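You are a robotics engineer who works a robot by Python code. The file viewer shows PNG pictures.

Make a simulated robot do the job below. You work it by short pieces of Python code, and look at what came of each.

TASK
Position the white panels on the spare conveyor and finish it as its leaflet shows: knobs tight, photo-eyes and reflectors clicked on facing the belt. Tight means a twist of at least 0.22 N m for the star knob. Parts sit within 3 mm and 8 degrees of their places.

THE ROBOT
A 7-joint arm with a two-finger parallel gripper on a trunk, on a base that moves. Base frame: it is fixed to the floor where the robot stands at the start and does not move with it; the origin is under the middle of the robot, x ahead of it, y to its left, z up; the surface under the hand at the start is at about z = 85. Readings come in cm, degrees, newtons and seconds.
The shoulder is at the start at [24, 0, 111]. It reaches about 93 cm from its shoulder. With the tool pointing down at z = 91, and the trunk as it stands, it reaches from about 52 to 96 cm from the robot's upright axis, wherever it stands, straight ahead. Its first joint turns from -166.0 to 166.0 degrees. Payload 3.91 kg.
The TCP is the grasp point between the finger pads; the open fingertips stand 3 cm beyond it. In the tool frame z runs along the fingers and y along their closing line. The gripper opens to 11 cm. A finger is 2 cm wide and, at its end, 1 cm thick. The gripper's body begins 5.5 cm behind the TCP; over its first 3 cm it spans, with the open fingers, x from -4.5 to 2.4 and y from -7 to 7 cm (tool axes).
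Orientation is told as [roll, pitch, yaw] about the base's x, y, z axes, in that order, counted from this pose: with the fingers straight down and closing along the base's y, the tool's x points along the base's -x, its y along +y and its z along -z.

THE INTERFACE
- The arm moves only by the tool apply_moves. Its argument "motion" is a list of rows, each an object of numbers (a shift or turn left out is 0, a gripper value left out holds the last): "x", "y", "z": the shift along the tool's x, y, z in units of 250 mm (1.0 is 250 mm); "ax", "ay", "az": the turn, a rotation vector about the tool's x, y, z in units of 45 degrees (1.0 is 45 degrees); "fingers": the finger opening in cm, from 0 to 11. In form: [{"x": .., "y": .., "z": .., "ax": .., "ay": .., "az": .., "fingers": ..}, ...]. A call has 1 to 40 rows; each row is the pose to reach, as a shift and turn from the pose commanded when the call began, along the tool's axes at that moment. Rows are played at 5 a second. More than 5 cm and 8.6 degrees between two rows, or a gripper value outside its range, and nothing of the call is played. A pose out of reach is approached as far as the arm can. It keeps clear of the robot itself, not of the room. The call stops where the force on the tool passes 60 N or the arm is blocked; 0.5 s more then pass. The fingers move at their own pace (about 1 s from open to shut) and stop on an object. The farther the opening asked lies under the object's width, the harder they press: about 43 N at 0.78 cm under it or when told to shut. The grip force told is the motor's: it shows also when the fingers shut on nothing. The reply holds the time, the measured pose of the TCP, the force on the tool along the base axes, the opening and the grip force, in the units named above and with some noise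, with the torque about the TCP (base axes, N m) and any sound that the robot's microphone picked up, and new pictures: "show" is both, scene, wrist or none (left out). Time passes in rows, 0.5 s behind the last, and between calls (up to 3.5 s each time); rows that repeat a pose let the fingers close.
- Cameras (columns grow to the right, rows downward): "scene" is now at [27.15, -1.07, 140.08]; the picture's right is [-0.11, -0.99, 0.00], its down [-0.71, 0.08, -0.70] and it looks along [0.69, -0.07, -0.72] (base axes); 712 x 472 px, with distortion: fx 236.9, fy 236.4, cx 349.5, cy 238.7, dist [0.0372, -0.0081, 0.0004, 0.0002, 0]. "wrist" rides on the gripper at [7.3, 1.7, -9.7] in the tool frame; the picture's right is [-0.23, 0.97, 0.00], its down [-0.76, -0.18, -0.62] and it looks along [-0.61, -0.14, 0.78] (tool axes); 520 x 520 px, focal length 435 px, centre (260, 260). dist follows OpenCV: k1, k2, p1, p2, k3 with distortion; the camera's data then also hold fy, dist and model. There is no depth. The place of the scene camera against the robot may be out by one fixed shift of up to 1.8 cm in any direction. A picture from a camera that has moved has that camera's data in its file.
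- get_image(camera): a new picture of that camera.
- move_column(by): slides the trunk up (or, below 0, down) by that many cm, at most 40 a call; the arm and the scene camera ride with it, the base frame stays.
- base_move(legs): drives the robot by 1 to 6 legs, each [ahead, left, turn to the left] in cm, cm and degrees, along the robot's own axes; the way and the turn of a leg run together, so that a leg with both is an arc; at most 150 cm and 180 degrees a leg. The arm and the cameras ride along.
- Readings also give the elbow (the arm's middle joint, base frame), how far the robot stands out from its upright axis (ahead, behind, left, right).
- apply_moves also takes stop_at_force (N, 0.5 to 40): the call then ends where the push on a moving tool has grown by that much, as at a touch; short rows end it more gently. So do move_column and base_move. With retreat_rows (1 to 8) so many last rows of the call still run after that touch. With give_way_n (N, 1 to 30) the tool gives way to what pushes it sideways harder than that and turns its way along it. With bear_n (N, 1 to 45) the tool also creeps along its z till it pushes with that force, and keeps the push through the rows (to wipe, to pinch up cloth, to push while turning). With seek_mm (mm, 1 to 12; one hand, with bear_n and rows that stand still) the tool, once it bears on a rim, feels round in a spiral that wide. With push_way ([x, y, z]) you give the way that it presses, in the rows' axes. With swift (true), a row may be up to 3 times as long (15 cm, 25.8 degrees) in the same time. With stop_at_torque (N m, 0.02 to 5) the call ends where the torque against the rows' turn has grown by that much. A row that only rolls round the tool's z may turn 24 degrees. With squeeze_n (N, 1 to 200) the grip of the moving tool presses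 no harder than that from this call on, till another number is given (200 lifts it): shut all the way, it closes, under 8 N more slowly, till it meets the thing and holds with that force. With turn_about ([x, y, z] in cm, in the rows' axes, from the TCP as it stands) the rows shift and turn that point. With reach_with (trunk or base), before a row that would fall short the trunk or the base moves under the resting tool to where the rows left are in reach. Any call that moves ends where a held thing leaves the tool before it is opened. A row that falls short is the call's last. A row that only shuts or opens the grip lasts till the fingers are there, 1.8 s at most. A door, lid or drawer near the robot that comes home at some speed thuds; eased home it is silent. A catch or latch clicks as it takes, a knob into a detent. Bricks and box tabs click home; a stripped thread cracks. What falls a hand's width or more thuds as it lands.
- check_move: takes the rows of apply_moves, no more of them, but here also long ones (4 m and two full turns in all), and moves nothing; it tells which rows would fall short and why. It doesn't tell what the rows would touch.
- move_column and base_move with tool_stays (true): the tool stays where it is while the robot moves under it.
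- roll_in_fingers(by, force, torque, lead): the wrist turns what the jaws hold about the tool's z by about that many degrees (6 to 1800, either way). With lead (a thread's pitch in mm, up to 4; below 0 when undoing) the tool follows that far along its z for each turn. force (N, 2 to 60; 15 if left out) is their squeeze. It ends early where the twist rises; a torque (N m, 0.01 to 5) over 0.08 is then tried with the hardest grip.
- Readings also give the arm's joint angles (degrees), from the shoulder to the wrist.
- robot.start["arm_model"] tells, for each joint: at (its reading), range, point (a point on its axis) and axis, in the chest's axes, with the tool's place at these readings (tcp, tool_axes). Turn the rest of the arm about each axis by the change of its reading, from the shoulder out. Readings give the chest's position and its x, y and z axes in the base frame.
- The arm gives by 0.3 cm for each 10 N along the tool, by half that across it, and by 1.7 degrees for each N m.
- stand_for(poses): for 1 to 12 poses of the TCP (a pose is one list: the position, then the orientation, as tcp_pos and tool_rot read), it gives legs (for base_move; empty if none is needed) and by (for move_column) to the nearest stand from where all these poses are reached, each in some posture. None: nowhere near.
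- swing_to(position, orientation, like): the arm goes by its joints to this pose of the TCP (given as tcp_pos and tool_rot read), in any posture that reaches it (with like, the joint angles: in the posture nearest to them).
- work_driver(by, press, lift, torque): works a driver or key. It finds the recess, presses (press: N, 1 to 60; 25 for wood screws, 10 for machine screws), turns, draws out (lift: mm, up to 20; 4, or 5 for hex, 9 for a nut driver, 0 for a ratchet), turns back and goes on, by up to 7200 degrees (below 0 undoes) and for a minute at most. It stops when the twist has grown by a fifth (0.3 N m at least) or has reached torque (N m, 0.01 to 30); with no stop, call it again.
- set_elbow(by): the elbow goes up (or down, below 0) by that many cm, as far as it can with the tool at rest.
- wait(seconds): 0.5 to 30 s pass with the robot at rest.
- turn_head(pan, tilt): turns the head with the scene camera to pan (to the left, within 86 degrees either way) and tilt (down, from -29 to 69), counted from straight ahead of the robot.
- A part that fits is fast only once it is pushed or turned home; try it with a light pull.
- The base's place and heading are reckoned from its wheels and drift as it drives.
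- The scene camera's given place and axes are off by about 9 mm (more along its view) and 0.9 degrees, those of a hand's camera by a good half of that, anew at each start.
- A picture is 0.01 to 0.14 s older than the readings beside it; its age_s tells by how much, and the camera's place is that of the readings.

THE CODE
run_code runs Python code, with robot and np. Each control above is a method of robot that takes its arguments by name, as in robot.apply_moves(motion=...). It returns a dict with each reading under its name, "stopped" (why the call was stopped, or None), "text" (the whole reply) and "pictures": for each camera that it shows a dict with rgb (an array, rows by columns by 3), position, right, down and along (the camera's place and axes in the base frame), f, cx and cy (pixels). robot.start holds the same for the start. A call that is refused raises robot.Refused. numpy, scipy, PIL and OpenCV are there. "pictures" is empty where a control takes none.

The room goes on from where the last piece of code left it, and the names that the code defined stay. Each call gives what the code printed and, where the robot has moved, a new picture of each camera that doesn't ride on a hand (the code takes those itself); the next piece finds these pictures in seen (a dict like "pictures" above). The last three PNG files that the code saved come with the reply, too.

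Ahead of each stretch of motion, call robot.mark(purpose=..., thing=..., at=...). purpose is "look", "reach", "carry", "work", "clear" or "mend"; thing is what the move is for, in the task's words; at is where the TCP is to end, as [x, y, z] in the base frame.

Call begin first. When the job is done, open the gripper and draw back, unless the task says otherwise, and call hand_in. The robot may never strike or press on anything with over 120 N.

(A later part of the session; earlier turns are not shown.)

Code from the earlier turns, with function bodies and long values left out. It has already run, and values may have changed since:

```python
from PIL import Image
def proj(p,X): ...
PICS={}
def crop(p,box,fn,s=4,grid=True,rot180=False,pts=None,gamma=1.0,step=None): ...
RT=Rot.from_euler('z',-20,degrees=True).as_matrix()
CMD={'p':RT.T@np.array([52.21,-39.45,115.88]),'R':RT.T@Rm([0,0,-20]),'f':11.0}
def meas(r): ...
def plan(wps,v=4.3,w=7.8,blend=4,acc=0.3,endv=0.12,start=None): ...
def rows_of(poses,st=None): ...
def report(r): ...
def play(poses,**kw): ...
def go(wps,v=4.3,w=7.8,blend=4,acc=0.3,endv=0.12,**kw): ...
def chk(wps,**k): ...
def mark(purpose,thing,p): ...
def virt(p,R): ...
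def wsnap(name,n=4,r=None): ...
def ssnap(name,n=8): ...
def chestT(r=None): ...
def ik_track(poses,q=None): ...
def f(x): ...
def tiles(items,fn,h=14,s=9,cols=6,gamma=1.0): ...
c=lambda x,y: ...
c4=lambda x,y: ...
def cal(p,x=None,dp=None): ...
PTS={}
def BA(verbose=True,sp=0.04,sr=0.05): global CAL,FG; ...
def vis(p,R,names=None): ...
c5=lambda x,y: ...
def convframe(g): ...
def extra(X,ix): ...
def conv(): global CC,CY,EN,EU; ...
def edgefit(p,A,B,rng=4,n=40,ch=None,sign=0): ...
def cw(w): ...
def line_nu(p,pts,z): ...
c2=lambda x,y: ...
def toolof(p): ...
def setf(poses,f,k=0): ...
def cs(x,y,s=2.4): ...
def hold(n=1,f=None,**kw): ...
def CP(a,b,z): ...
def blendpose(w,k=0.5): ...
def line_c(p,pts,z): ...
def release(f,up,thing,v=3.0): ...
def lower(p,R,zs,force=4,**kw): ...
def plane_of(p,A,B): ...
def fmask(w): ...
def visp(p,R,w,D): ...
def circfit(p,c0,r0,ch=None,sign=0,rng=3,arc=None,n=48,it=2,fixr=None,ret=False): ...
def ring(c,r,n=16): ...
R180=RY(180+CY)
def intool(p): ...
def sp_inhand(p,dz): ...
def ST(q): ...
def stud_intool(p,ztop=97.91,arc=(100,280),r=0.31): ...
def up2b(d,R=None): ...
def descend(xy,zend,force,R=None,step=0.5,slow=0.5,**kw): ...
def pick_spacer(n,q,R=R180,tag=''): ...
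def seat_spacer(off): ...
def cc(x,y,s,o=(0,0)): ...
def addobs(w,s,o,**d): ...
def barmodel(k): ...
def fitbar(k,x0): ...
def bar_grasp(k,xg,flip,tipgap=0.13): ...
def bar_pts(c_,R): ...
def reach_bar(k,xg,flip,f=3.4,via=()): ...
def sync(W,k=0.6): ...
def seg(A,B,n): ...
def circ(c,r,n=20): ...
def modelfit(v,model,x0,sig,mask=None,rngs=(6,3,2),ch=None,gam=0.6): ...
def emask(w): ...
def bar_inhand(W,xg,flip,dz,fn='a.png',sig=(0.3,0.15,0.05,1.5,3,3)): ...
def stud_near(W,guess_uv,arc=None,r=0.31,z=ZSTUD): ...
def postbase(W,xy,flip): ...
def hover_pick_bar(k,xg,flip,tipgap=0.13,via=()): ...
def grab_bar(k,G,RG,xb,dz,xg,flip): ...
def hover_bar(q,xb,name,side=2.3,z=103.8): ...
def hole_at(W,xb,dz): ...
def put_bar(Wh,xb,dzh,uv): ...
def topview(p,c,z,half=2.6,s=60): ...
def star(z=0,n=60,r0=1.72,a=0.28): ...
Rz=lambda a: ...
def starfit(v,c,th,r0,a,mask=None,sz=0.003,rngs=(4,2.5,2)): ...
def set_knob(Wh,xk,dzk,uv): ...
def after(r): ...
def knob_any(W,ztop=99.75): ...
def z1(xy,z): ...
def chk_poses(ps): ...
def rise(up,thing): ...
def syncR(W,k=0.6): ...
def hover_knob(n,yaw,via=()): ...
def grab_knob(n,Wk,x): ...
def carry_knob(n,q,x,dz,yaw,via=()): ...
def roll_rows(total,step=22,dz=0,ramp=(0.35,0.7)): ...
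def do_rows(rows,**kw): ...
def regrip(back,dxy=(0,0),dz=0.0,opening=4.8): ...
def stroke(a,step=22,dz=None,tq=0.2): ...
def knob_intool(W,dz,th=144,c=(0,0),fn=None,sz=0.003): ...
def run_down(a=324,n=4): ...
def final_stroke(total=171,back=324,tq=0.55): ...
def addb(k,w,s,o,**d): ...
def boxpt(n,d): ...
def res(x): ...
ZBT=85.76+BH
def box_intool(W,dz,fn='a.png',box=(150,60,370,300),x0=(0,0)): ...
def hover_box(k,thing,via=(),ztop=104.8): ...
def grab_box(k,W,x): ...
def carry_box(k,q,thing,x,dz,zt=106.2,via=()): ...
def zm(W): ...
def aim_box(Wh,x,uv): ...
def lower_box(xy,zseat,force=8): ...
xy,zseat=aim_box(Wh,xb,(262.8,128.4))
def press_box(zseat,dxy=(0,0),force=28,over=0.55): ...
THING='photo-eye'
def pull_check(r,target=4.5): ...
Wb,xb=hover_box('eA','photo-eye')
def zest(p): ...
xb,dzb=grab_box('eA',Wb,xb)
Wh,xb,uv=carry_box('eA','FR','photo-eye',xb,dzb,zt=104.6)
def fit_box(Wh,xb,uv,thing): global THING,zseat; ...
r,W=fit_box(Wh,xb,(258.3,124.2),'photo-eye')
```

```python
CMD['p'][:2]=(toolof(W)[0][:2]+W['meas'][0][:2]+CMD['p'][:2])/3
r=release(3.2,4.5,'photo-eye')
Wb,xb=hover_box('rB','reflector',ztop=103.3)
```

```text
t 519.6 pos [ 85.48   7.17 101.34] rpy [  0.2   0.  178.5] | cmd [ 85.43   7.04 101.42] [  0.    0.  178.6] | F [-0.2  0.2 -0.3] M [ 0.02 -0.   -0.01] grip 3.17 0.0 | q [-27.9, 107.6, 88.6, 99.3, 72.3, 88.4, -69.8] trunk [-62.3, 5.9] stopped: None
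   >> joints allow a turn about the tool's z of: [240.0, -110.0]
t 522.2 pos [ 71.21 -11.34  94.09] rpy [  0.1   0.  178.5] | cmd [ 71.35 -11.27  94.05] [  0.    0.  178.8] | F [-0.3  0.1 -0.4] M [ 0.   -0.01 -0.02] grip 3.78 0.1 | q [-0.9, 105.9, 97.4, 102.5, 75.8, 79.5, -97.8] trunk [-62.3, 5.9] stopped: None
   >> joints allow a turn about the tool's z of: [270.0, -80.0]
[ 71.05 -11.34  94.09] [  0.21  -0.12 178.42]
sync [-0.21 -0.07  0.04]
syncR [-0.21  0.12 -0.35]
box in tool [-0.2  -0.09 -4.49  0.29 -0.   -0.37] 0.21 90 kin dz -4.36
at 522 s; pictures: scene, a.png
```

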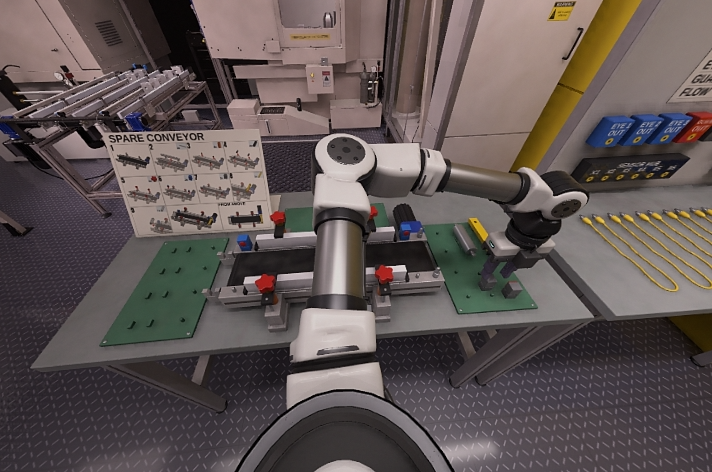

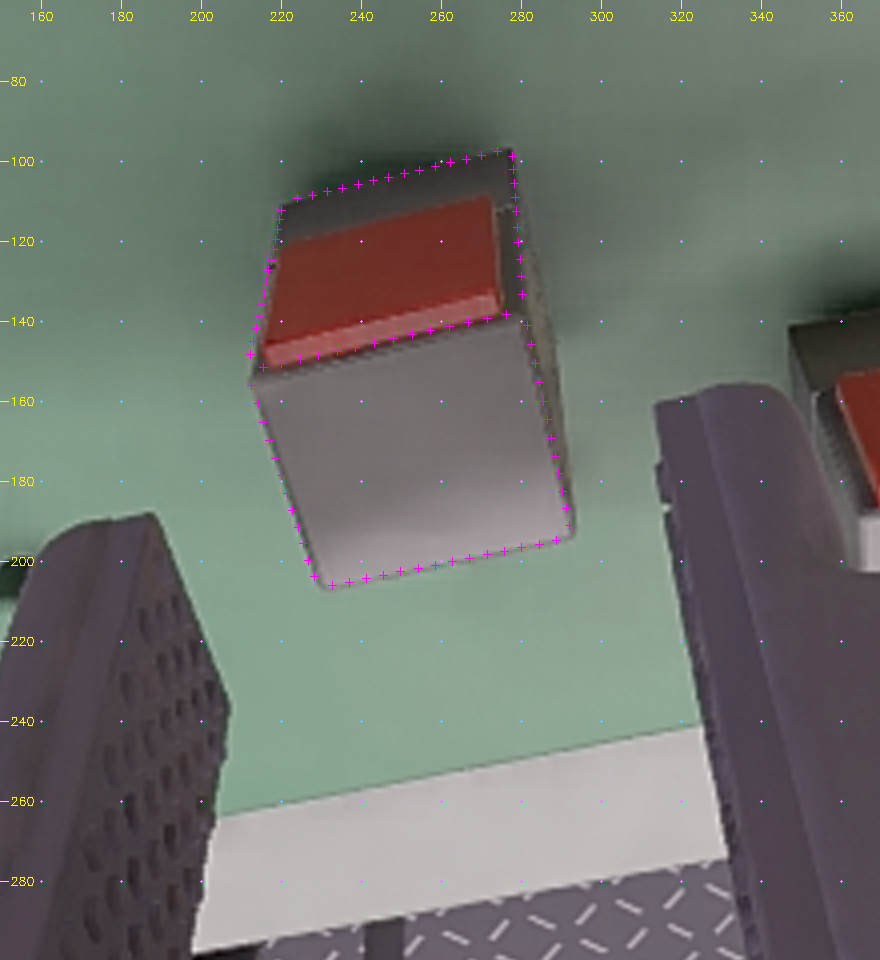

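```python
xb,dzb=grab_box('rB',Wb,xb)
Wh,xb,uv=carry_box('rB','NL','reflector',xb,dzb,via=[(np.array([75,22,106.4]),R180)])
```

```text
t 524.2 pos [ 71.69 -11.13  90.61] rpy [  0.2   0.  178.5] | cmd [ 71.51 -11.24  90.65] [  0.    0.  178.2] | F [-0.6  0.2  0.5] M [0.03 0.   0.03] grip 3.78 0.1 | q [-0.7, 102.6, 100.0, 102.6, 79.6, 77.6, -98.1] trunk [-62.3, 5.9] stopped: None
   >> joints allow a turn about the tool's z of: [270.0, -80.0]
t 525.0 pos [ 71.61 -11.09  90.78] rpy [  0.2   0.  178.5] | cmd [ 71.51 -11.24  90.65] [  0.    0.  178.2] | F [ 0.1 -0.7 -0.6] M [-0.05  0.01  0.02] grip 2.26 43.4 | q [-0.7, 102.6, 99.9, 102.6, 79.6, 77.6, -98.1] trunk [-62.3, 5.9] stopped: None
   >> mean force: [0.14, -0.16, 0.33]
   >> joints allow a turn about the tool's z of: [270.0, -80.0]
box in tool [ 0.16  0.03 -1.01 -0.01 -0.22  0.4 ] 0.14 45 kin dz -1.01
[  0.05  -0.08 178.46]
t 529.9 pos [ 73.59  49.93 102.63] rpy [  0.2   0.  178.4] | cmd [ 73.48  49.82 102.6 ] [  0.    0.  178.6] | F [-0.5 -0.1 -0.1] M [-0.    0.01 -0.02] grip 2.26 43.2 | q [-93.9, 101.6, 77.7, 117.9, 73.8, 95.1, -24.4] trunk [-62.3, 5.9] stopped: None
   >> joints allow a turn about the tool's z of: [200.0, -90.0]
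box in tool [-0.03  0.02 -1.01 -0.05 -3.08 -0.48] 0.15 42 kin dz -1.01
pred [263.  125.2] [ 73.41  50.01 102.69] [  0.06  -0.13 178.43]
at 530 s; pictures: scene, a.png
```

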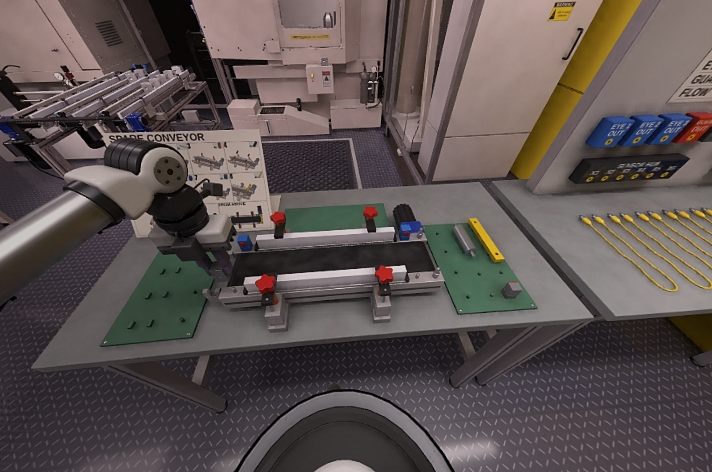

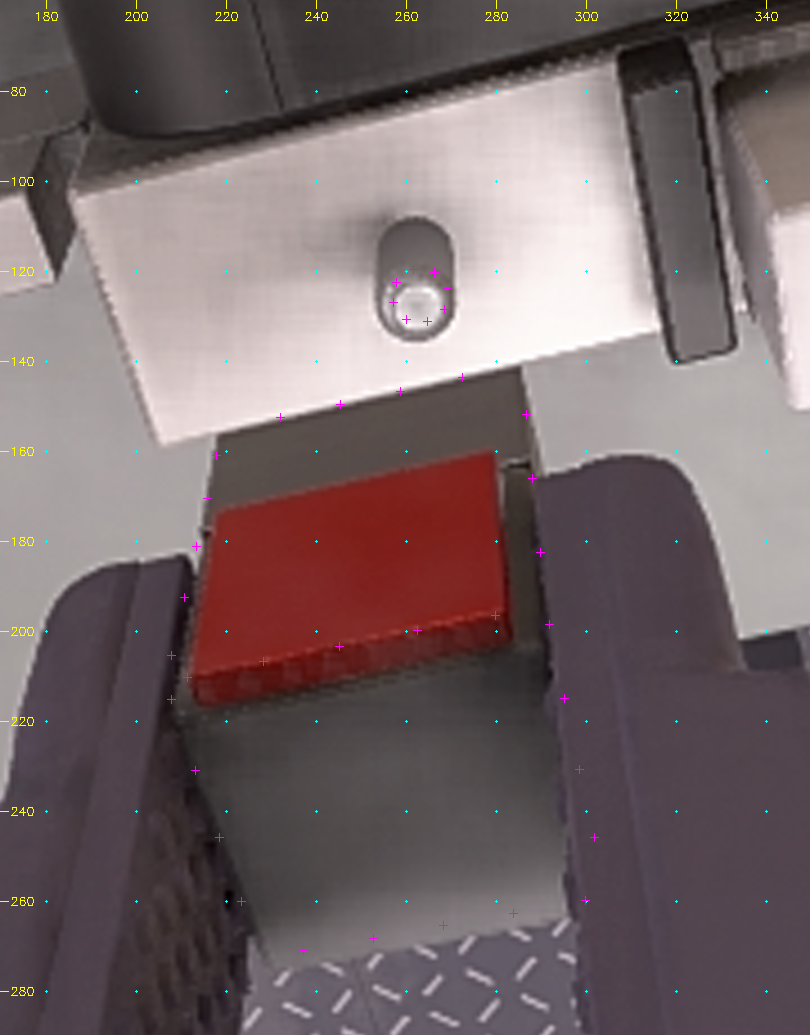

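```python
_pc=pull_check
def pull_check(r,target=6.0): return _pc(r,target)
xb=np.array([0.165,0.02,-1.01,0,0,0])
r,W=fit_box(Wh,xb,(262.5,127.9),'reflector')
```

```text
peg [ 0.15  0.18 -9.28] [[262.6 127.8]] bottom [ 0.16  0.02 -4.97] move [ 0.01 -0.16  0.  ]
t 532.3 pos [73.59 49.84 98.03] rpy [  0.1   0.  178.5] | cmd [73.51 49.82 98.08] [  0.    0.  178.6] | F [ 0.3  0.3 -0.5] M [-0.02 -0.02  0.01] grip 2.26 43.0 | q [-93.9, 98.7, 82.9, 120.2, 78.8, 91.6, -25.4] trunk [-62.3, 5.9] stopped: None
   >> joints allow a turn about the tool's z of: [200.0, -150.0]
above seat 1.03
t 534.3 pos [73.53 49.88 97.01] rpy [  0.    0.  178.5] | cmd [73.52 49.82 96.68] [  0.    0.  178.6] | F [ 0.  -0.6 10.4] M [0.03 0.02 0.02] grip 2.26 43.7 | q [-93.8, 98.0, 84.3, 120.4, 80.2, 90.8, -25.6] trunk [-62.3, 5.9] stopped: None
   >> joints allow a turn about the tool's z of: [190.0, -150.0]
   >> heard: snap
above seat 0.0
t 535.6 pos [73.54 49.86 97.51] rpy [  0.2   0.  178.5] | cmd [73.52 49.81 97.47] [  0.    0.  178.6] | F [-0.2 -0.2  0.2] M [ 0.01 -0.01 -0.02] grip 2.26 43.2 | q [-93.9, 98.3, 83.7, 120.3, 79.5, 91.1, -25.4] trunk [-62.3, 5.9] stopped: None
   >> mean force: [-0.29, 0.31, -0.15]
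   >> joints allow a turn about the tool's z of: [200.0, -150.0]
   >> heard: pop
above seat 0.47
at 536 s; pictures: scene, a.png
```

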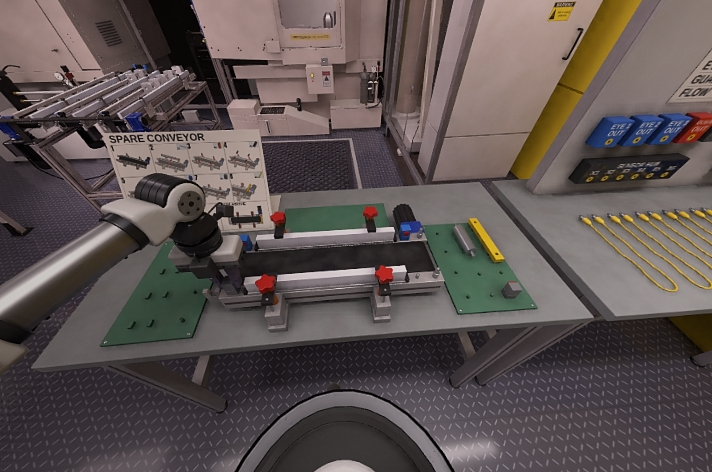

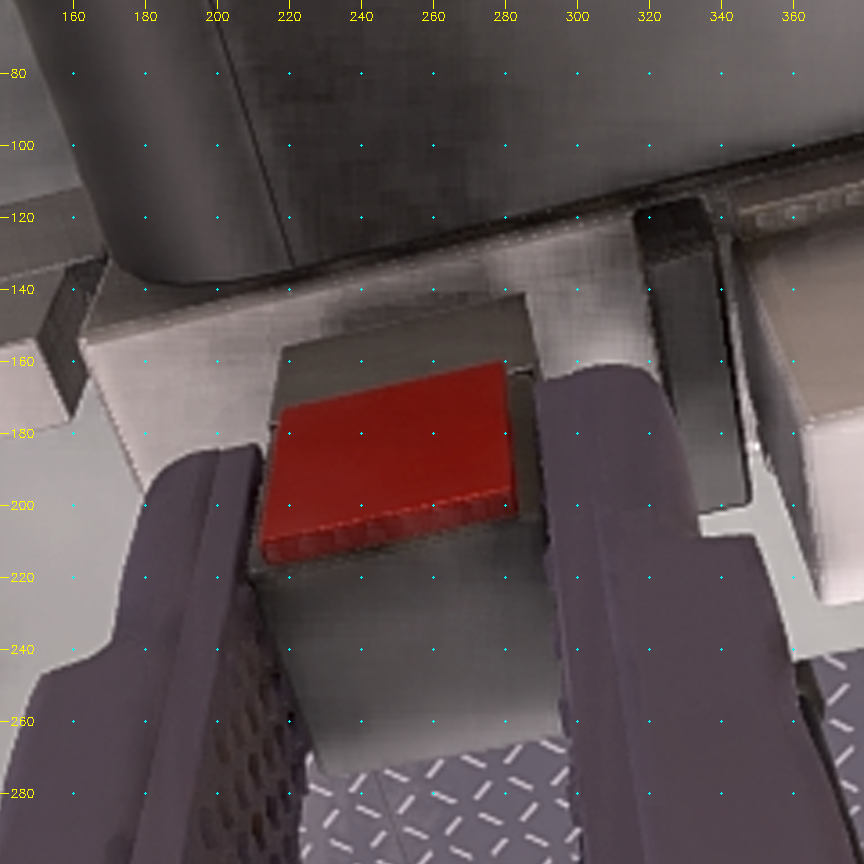

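```python
xy=CMD['p'].copy(); mark('mend','reflector',np.r_[xy[:2],zseat])
zs=[zseat+0.9,zseat+1.35,zseat+1.6,zseat+1.6,zseat+1.35,zseat+1.05]+list(np.arange(zseat+0.8,zseat-0.36,-0.16))
r=lower(xy,R180,zs,28)
W=wsnap('Wsx'); print('above seat',round(zm(W)-zseat,2)); r_press=r
```

```text
t 538.6 pos [73.55 49.86 96.95] rpy [  0.    0.  178.5] | cmd [73.52 49.81 96.68] [  0.    0.  178.6] | F [-1.1 -0.9  6.7] M [0.01 0.05 0.  ] grip 2.26 42.7 | q [-93.8, 98.1, 84.3, 120.4, 80.1, 90.7, -25.5] trunk [-62.3, 5.9] stopped: None
   >> joints allow a turn about the tool's z of: [190.0, -150.0]
   >> heard: snap
above seat -0.08
at 539 s; pictures: scene
```

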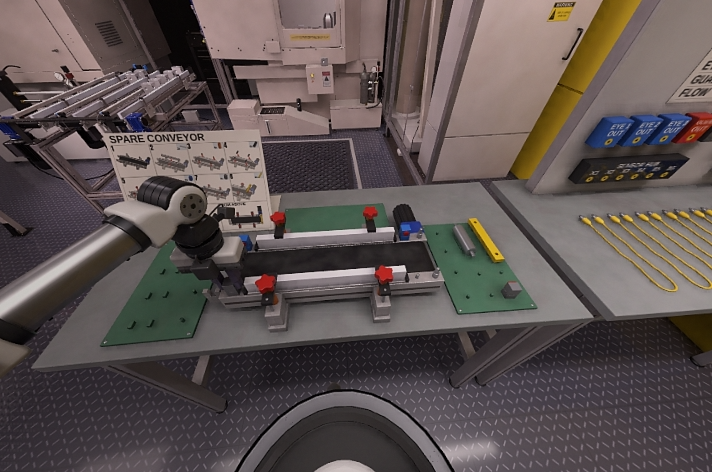

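```python
def pull_check(r,target=3.5):
    F=RT.T@np.array(r['force']); up=(F[2]+target)*0.035; p0=CMD['p'].copy(); side=np.r_[np.clip(F[:2]*0.012,-0.08,0.08),0]
    return play([(p0+side*t+[0,0,up*t],CMD['R'],CMD['f']) for t in(0.4,0.7,0.88,1.0,1.0,1.0)],stop_at_force=float(F[2]+target+2.5))
mark('work','reflector',np.r_[xy[:2],zseat])
r=pull_check(r_press); W=wsnap('Wsx'); print('above seat',round(zm(W)-zseat,2)); crop(W,(140,60,380,300),'a.png',s=3.6,gamma=0.8)
```

```text
t 540.0 pos [73.55 49.86 96.95] rpy [  0.1   0.  178.5] | cmd [73.5  49.8  97.04] [  0.    0.  178.6] | F [ 0.  -0.4 -0.3] M [0.07 0.01 0.  ] grip 2.26 43.3 | q [-93.9, 98.2, 84.3, 120.5, 80.0, 90.7, -25.5] trunk [-62.3, 5.9] stopped: None
   >> mean force: [-0.52, -0.08, 0.2]
   >> joints allow a turn about the tool's z of: [190.0, -150.0]
above seat -0.08
at 540 s; pictures: scene, a.png
```

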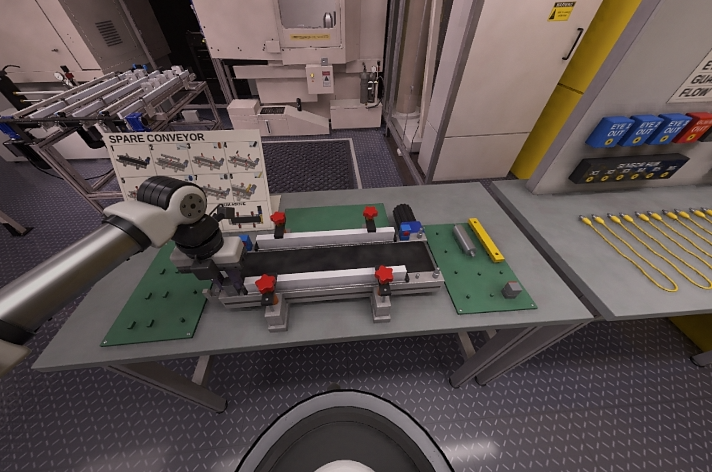

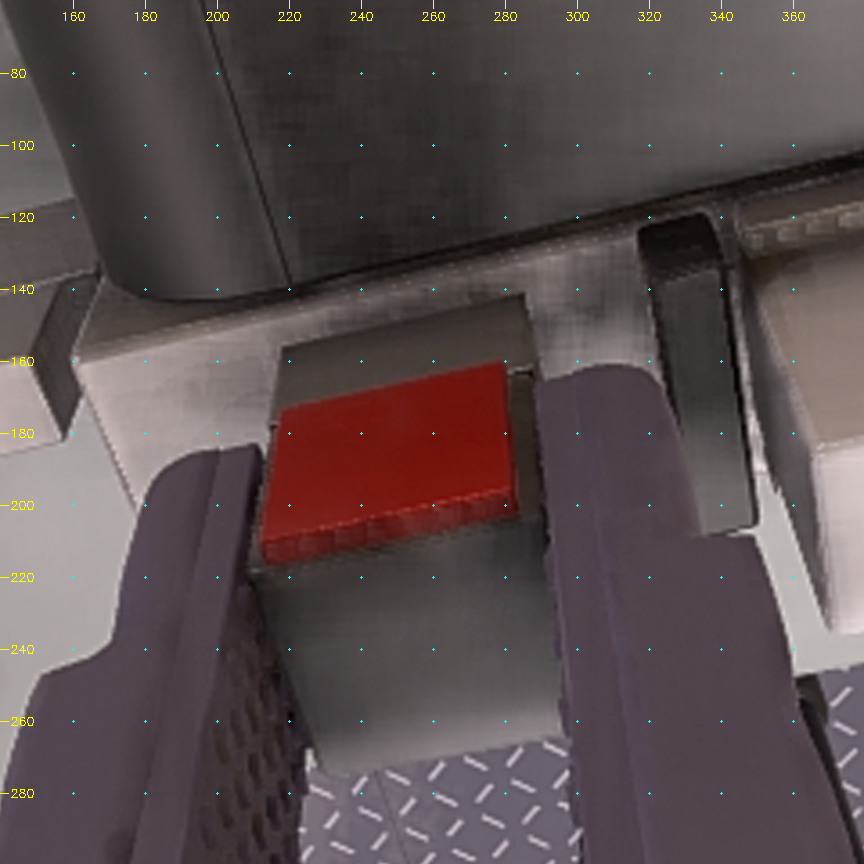

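```python
import inspect
mark('work','reflector',CMD['p']+[0,0,0.13])
p0=CMD['p'].copy()
r=play([(p0+[0,0,z],CMD['R'],CMD['f']) for z in (0.07,0.13,0.13,0.13)],stop_at_force=4.5)
W=wsnap('Wsx'); print('above seat',round(zm(W)-zseat,2)); crop(W,(140,60,380,300),'a.png',s=3.6,gamma=0.8)
print(toolof(W)[0],W['meas'][0])
```

```text
t 541.0 pos [73.55 49.86 96.95] rpy [  0.1   0.  178.5] | cmd [73.5  49.8  97.17] [  0.    0.  178.6] | F [-0.4 -0.5 -3. ] M [ 0.04 -0.01  0.01] grip 2.26 43.3 | q [-93.9, 98.2, 84.3, 120.5, 80.0, 90.7, -25.5] trunk [-62.3, 5.9] stopped: None
   >> mean force: [-0.5, -0.38, -2.8]
   >> joints allow a turn about the tool's z of: [200.0, -150.0]
above seat -0.08
[73.48199292 49.74727931 96.89468572] [73.55147602 49.86320562 96.95      ]
at 541 s; pictures: scene, a.png
```

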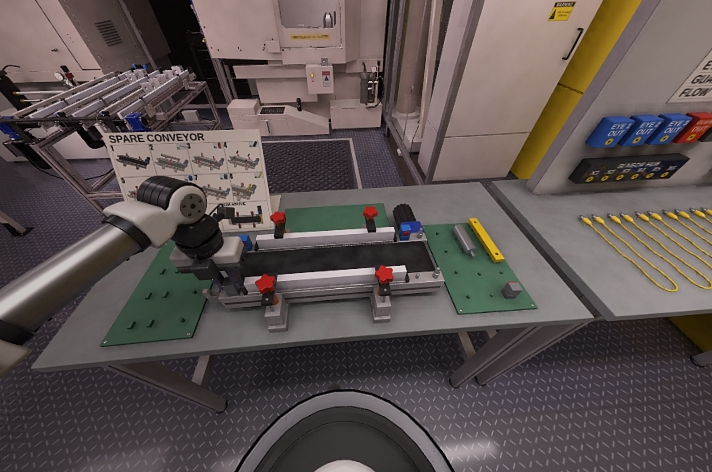

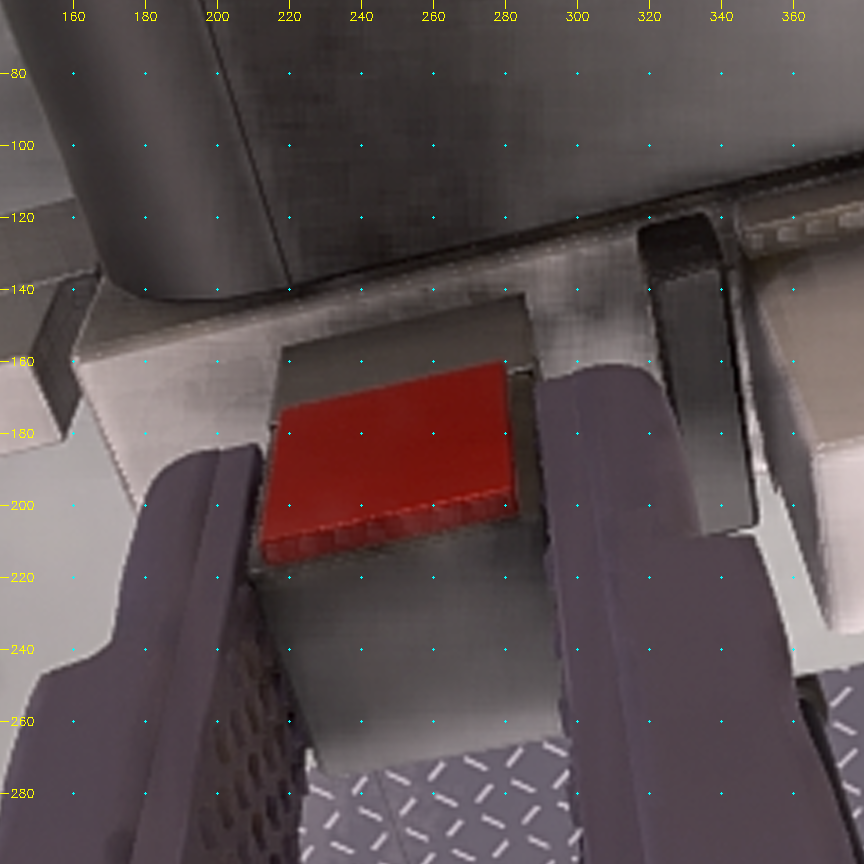

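```python
W=PICS['Wsx']; CMD['p']=(toolof(W)[0]+W['meas'][0])/2+[0,0,0.05]
release(3.2,7.6,'reflector')
Wf=wsnap('Wfork1'); crop(Wf,(0,0,520,520),'b.png',s=1.8,gamma=0.8)
Wb,xb=hover_box('rA','reflector'); print(xb.round(2))
```

```text
t 542.8 pos [ 73.57  49.83 104.74] rpy [  0.1   0.  178.5] | cmd [ 73.52  49.81 104.57] [  0.    0.  178.6] | F [-0.2  0.6  0.2] M [ 0.01 -0.02  0.01] grip 3.14 0.2 | q [-93.7, 103.5, 75.8, 116.8, 71.4, 96.1, -24.3] trunk [-62.3, 5.9] stopped: None
   >> joints allow a turn about the tool's z of: [200.0, -70.0]
t 547.3 pos [ 68.58 -16.06  94.3 ] rpy [ -0.1   0.1 175.6] | cmd [ 68.67 -15.96  94.05] [  0.    0.  175.4] | F [-0.1  0.4  0.3] M [ 0.01 -0.02 -0.01] grip 3.76 0.1 | q [7.0, 101.7, 94.5, 97.3, 79.0, 84.2, -99.0] trunk [-62.3, 5.9] stopped: None
   >> joints allow a turn about the tool's z of: [270.0, -80.0]
[ 68.6  -16.12  94.26] [ -0.19   0.05 175.68]
sync [-0.08 -0.13  0.23]
syncR [ 0.18 -0.07  0.3 ]
box in tool [-0.15 -0.16 -4.56 -0.01 -0.17 -0.09] 0.27 89 kin dz -4.56
[-0.15 -0.16 -4.56 -0.01 -0.17 -0.09]
at 547 s; pictures: scene, b.png, a.png
```

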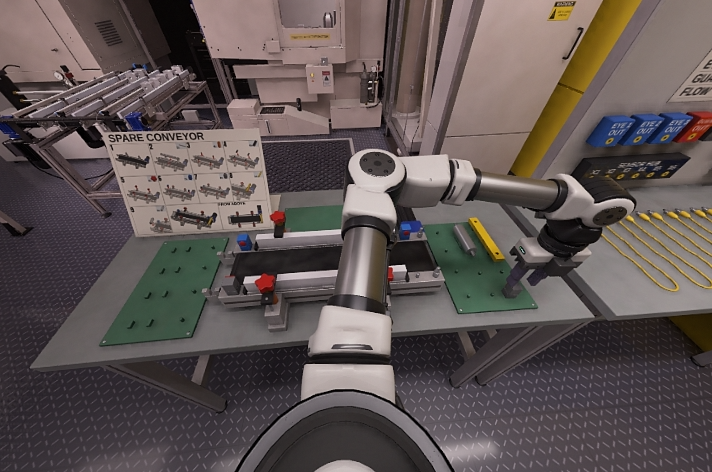

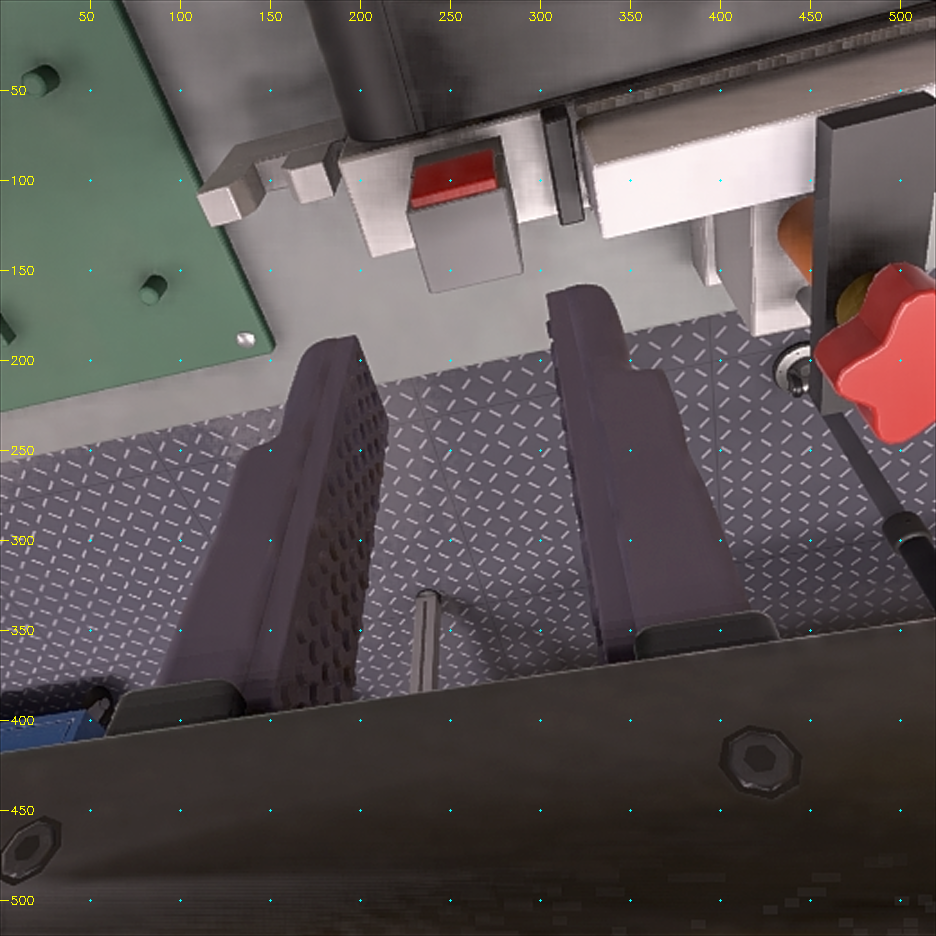

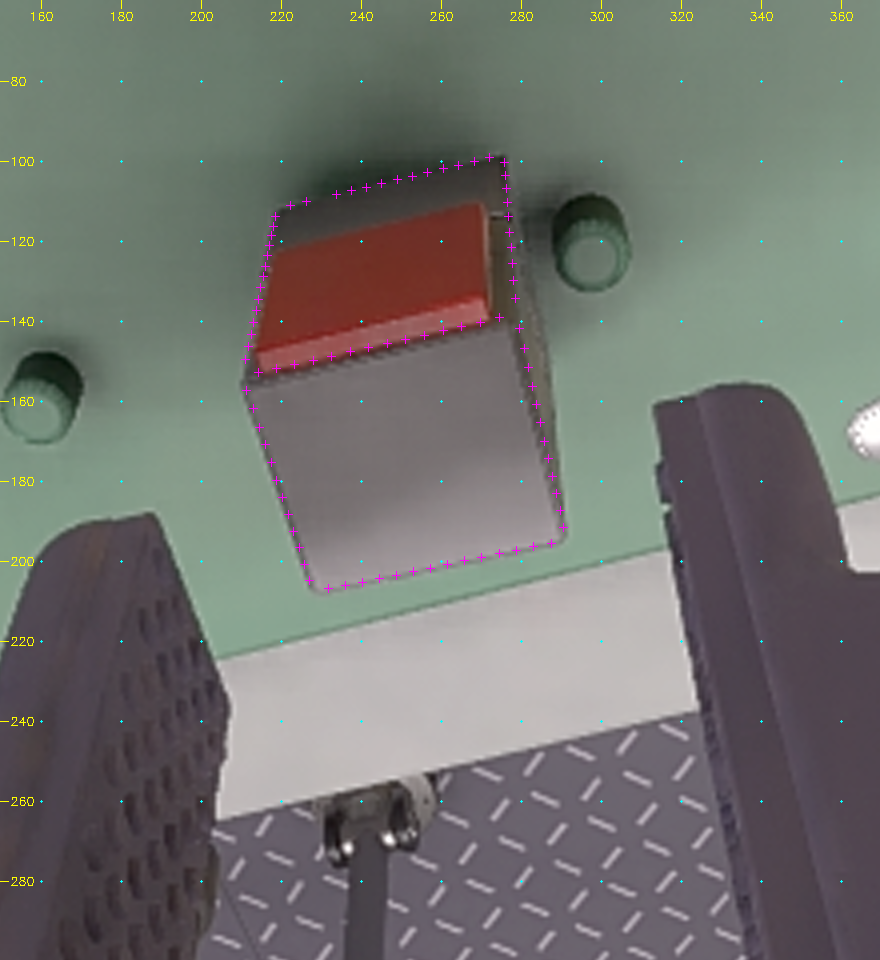

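```python
xg,dzb=grab_box('rA',Wb,xb); print(xg.round(2))
Wh,xb,uv=carry_box('rA','NR','reflector',xg,dzb,zt=104.6); print(xb.round(2),uv)
crop(Wh,(0,0,520,520),'b.png',s=1.8,gamma=0.8)
```

```text
t 549.4 pos [ 68.98 -15.84  90.76] rpy [ -0.1   0.2 175.1] | cmd [ 68.79 -15.88  90.65] [  0.    0.  175.5] | F [ 0.2 -0.6 -0.1] M [-0.03 -0.03  0.  ] grip 3.76 0.1 | q [6.9, 99.3, 97.3, 97.7, 81.7, 81.7, -98.6] trunk [-62.3, 5.9] stopped: None
   >> joints allow a turn about the tool's z of: [270.0, -70.0]
t 550.2 pos [ 68.97 -15.84  90.75] rpy [  0.1   0.1 175.2] | cmd [ 68.79 -15.88  90.65] [  0.    0.  175.5] | F [ 0.2 -0.  -0.2] M [ 0.02 -0.    0.03] grip 2.28 42.9 | q [6.8, 99.3, 97.3, 97.8, 81.8, 81.5, -98.6] trunk [-62.3, 5.9] stopped: None
   >> mean force: [-0.15, -0.14, -0.02]
   >> joints allow a turn about the tool's z of: [270.0, -70.0]
box in tool [ 0.11  0.03 -1.03 -0.01 -0.33 -0.49] 0.08 49 kin dz -1.03
[  0.05   0.08 175.13]
[ 0.11  0.03 -1.03 -0.01 -0.33 -0.49]
t 553.3 pos [ 72.57   7.4  102.61] rpy [ -0.1   0.1 178.3] | cmd [ 72.36   7.45 102.6 ] [  0.    0.  178.6] | F [-0.4  0.3 -1.7] M [ 0.02  0.02 -0.01] grip 2.28 43.0 | q [-33.3, 105.7, 78.5, 122.0, 70.7, 91.2, -88.8] trunk [-62.3, 5.9] stopped: None
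   >> joints allow a turn about the tool's z of: [260.0, -90.0]
box in tool [ 0.1   0.01 -1.03 -0.03 -0.53 -0.85] 0.12 48 kin dz -1.03
pred [258.8 133.4] [ 72.57   7.34 102.62] [ -0.18   0.1  178.3 ]
[ 0.1   0.01 -1.03 -0.03 -0.53 -0.85] [258.82560544 133.37278101]
at 553 s; pictures: scene, a.png, b.png
```

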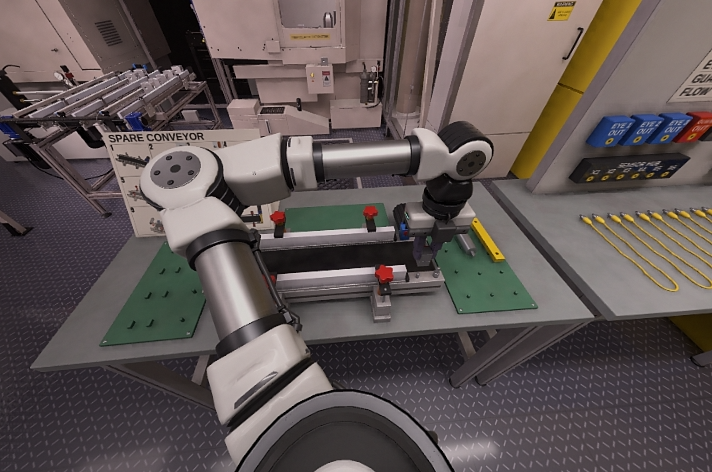

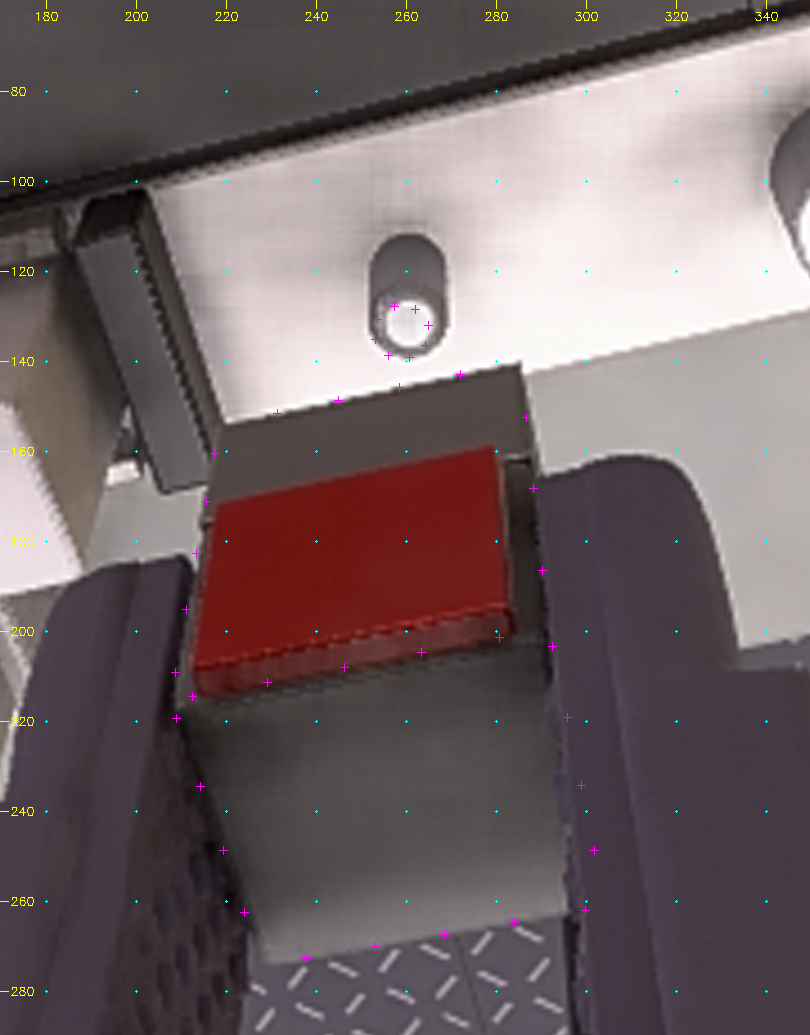

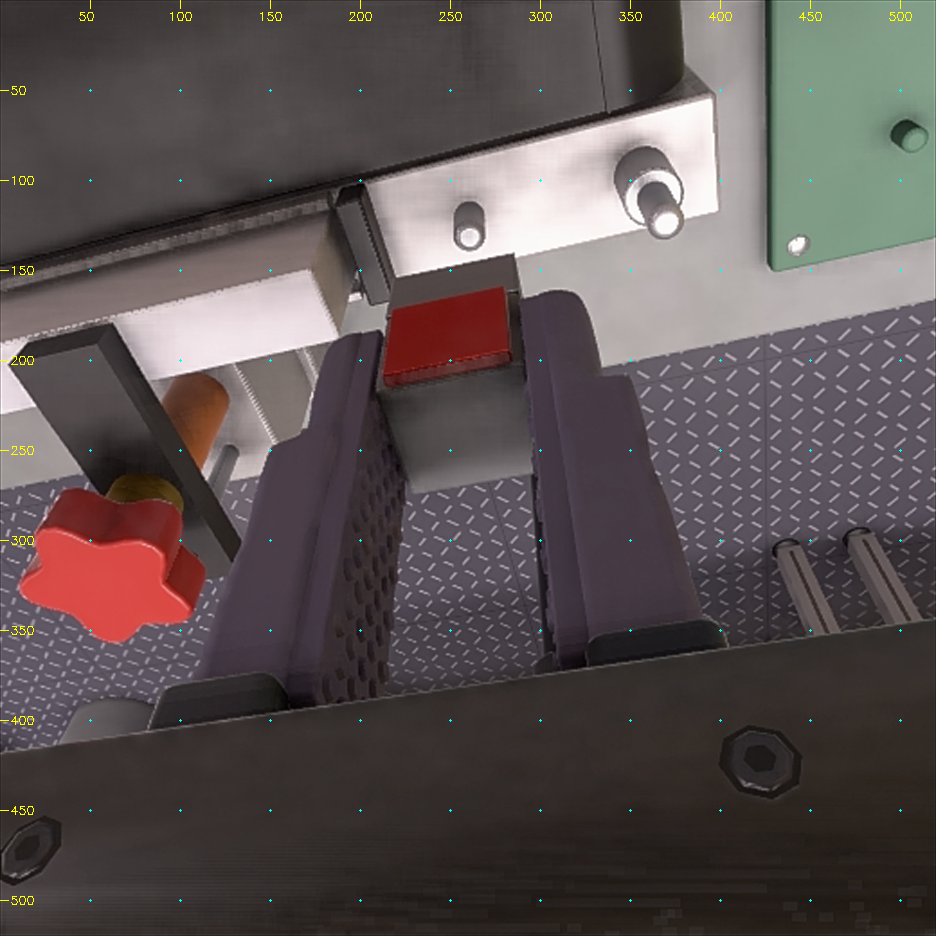

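```python
def pull_check(r,target=3.0):
    F=RT.T@np.array(r['force']); up=F[2]*0.035+0.19; p0=CMD['p'].copy(); side=np.r_[np.clip(F[:2]*0.012,-0.08,0.08),0]
    return play([(p0+side*t+[0,0,up*t],CMD['R'],CMD['f']) for t in(0.4,0.7,0.88,1.0,1.0,1.0)],stop_at_force=float(F[2]+target+2.5))
r,W=fit_box(Wh,xg,(260.5,131.5),'reflector')
```

```text
peg [ 0.27  0.06 -9.24] [[260.6 131.4]] bottom [ 0.14  0.03 -4.99] move [-0.13 -0.03  0.  ]
t 555.8 pos [72.39  7.44 98.  ] rpy [ -0.1   0.1 178.3] | cmd [72.44  7.34 98.1 ] [  0.    0.  178.6] | F [-0.1 -1.  -1. ] M [ 0.02  0.02 -0.01] grip 2.28 42.9 | q [-32.8, 102.4, 83.7, 124.3, 76.3, 88.2, -90.2] trunk [-62.3, 5.9] stopped: None
   >> joints allow a turn about the tool's z of: [260.0, -90.0]
above seat 0.98
t 558.0 pos [72.53  7.44 96.94] rpy [  0.    0.1 178.3] | cmd [72.43  7.32 96.7 ] [  0.    0.  178.6] | F [0.8 0.7 7.7] M [ 0.01  0.04 -0.01] grip 2.27 43.2 | q [-32.8, 101.7, 85.0, 124.7, 77.6, 87.4, -90.4] trunk [-62.3, 5.9] stopped: None
   >> joints allow a turn about the tool's z of: [260.0, -90.0]
   >> heard: snap
above seat -0.04
t 559.4 pos [72.53  7.44 96.94] rpy [  0.    0.1 178.3] | cmd [72.44  7.33 97.16] [  0.    0.  178.6] | F [ 1.3  0.2 -3.3] M [-0.04 -0.   -0.04] grip 2.27 43.1 | q [-32.8, 101.8, 85.0, 124.7, 77.5, 87.4, -90.4] trunk [-62.3, 5.9] stopped: None
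   >> mean force: [1.52, 0.23, -3.1]
   >> joints allow a turn about the tool's z of: [260.0, -90.0]
above seat -0.04
at 559 s; pictures: scene, a.png
```

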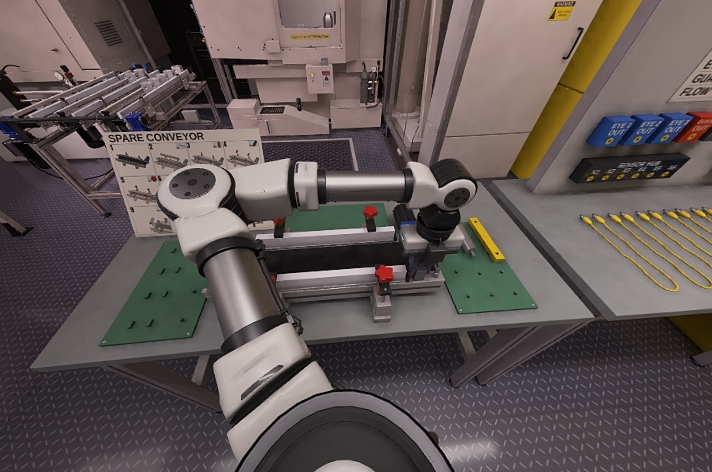

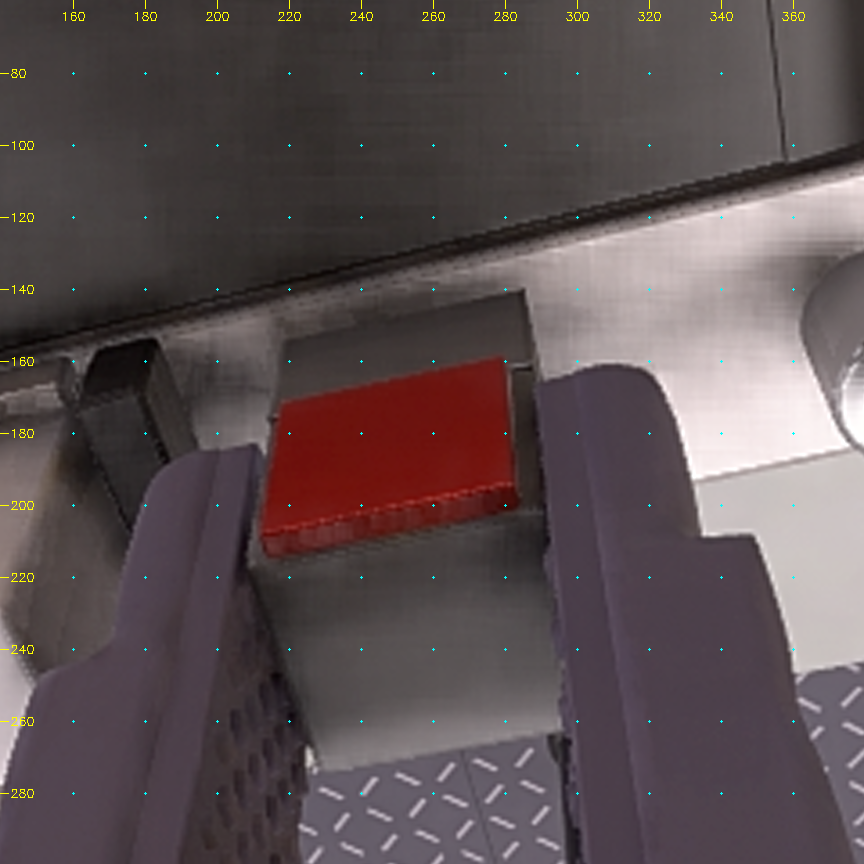

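```python
def sees(P,m=15):
    out=[]
    for k,W in PICS.items():
        try:
            if W['rgb'].shape[0]!=520: continue
            p=cal(W); uv=proj(p,np.array(P,float))[0]
            d=np.dot(np.array(P)-p['position'],p['along']) if 'position' in p else 1
            if m<uv[0]<520-m and m<uv[1]<400 and d>0: out.append((k,uv.round(0).tolist(),np.round(toolof(W)[0],1).tolist()))
        except Exception as e: pass
    return out
print(list(PICS.keys()))
for nm,P in dict(barN=(80.4,-18.6,87.4),barF=(93.6,-19,87.4),rol=(87,-12.6,88),forkN=(74,56,93.5),forkF=(85,56,93.5),ypN=PTS['ypN'],ypF=PTS['ypF']).items():
    print(nm); 
    for s in sees(P): print('   ',s)
```

```text
['S0', 'W0', 'S1', 'W1', 'W2', 'W3', 'S3', 'W4', 'W5', 'W6', 'W7', 'W8', 'S8', 'W9', 'S9', 'W10', 'W11', 'W12', 'W13', 'S13', 'W14', 'W15', 'W16', 'W17', 'W18', 'Wpsp4', 'Whsp4', 'Wpsp2', 'Whsp2', 'Wpsp1', 'Whsp1', 'S20', 'Wpb4', 'S21', 'Wpb4b', 'Wgb4', 'Whb4', 'Wsb4', 'Wsb4b', 'Wpb3', 'Wgb3', 'Whb3', 'Wsb', 'Wpb2', 'Wgb2', 'Whb2', 'Wpb1', 'Wgb1', 'Whb1', 'Wpk1', 'Wgk1', 'Whk1', 'Wsk', 'Sk', 'Wt1', 'Wt1b', 'Wpk2', 'Wgk2', 'Whk2', 'Wr1', 'Wr2', 'Wr3', 'Wr4', 'Wr5', 'Wpk3', 'Wgk3', 'Whk3', 'Wr', 'Wpk4', 'Wgk4', 'Whk4', 'WpeB', 'WgeB', 'WheB', 'Wsx', 'WpeA', 'WgeA', 'WheA', 'WprB', 'WgrB', 'WhrB', 'Wfork1', 'WprA', 'WgrA', 'WhrA']
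barN
    ('W1', [307.0, 217.0], [62.5, -19.3, 115.8])
    ('Wpk2', [398.0, 350.0], [84.0, -6.3, 92.9])
    ('WpeB', [418.0, 34.0], [77.2, -12.8, 93.9])
    ('WgeB', [450.0, 68.0], [77.1, -13.0, 90.5])
barF
    ('W1', [322.0, 307.0], [62.5, -19.3, 115.8])
    ('W2', [48.0, 343.0], [69.0, 11.9, 111.0])
rol
    ('W1', [372.0, 259.0], [62.5, -19.3, 115.8])
    ('W2', [67.0, 296.0], [69.0, 11.9, 111.0])
    ('Wpk1', [475.0, 53.0], [91.6, -6.6, 92.8])
    ('Wpk2', [435.0, 211.0], [84.0, -6.3, 92.9])
    ('Wgk2', [461.0, 262.0], [84.2, -6.2, 90.1])
forkN
    ('W3', [454.0, 135.0], [68.9, 44.0, 110.9])
    ('Whsp1', [110.0, 362.0], [89.6, 40.3, 105.0])
    ('Whb4', [130.0, 370.0], [89.2, 42.4, 103.7])
    ('WheB', [213.0, 344.0], [86.6, 49.7, 102.2])
    ('WhrB', [125.0, 147.0], [73.4, 50.0, 102.7])
    ('Wfork1', [129.0, 133.0], [73.5, 49.7, 104.7])
forkF
    ('W3', [429.0, 267.0], [68.9, 44.0, 110.9])
    ('W5', [448.0, 386.0], [94.0, 27.5, 107.0])
    ('Whsp1', [23.0, 249.0], [89.6, 40.3, 105.0])
    ('Whb4', [44.0, 252.0], [89.2, 42.4, 103.7])
    ('Wr3', [162.0, 375.0], [89.7, 40.3, 100.9])
    ('Wr4', [169.0, 376.0], [89.6, 40.2, 101.0])
    ('Wr5', [215.0, 385.0], [89.7, 40.2, 100.9])
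    ('WheB', [137.0, 195.0], [86.6, 49.7, 102.2])
ypN
    ('W2', [133.0, 166.0], [69.0, 11.9, 111.0])
    ('Wsk', [444.0, 333.0], [69.1, 16.7, 101.5])
    ('Whk4', [413.0, 271.0], [69.3, 16.6, 106.6])
    ('Wsx', [405.0, 198.0], [72.5, 7.3, 97.0])
    ('WheA', [388.0, 340.0], [85.5, 7.1, 102.5])
    ('WhrA', [369.0, 125.0], [72.6, 7.3, 102.6])
ypF
    ('W2', [196.0, 311.0], [69.0, 11.9, 111.0])
    ('Wt1', [19.0, 309.0], [89.2, 16.1, 100.8])
    ('WheA', [369.0, 120.0], [85.5, 7.1, 102.5])
at 559 s; pictures: none, as the robot has not moved
```

```python
crop(PICS['W1'],(270,170,430,350),'a.png',s=5.5,gamma=0.8)
crop(PICS['W2'],(0,140,240,400),'b.png',s=4,gamma=0.8)
a=crop(PICS['Wpk2'],(260,0,520,420),None,s=2.4,gamma=0.8); b=crop(PICS['WgeB'],(260,0,520,420),None,s=2.4,gamma=0.8)
Image.fromarray(np.hstack([a,b])).save('c.png')
```

```text
at 559 s; pictures: a.png, b.png, c.png
```

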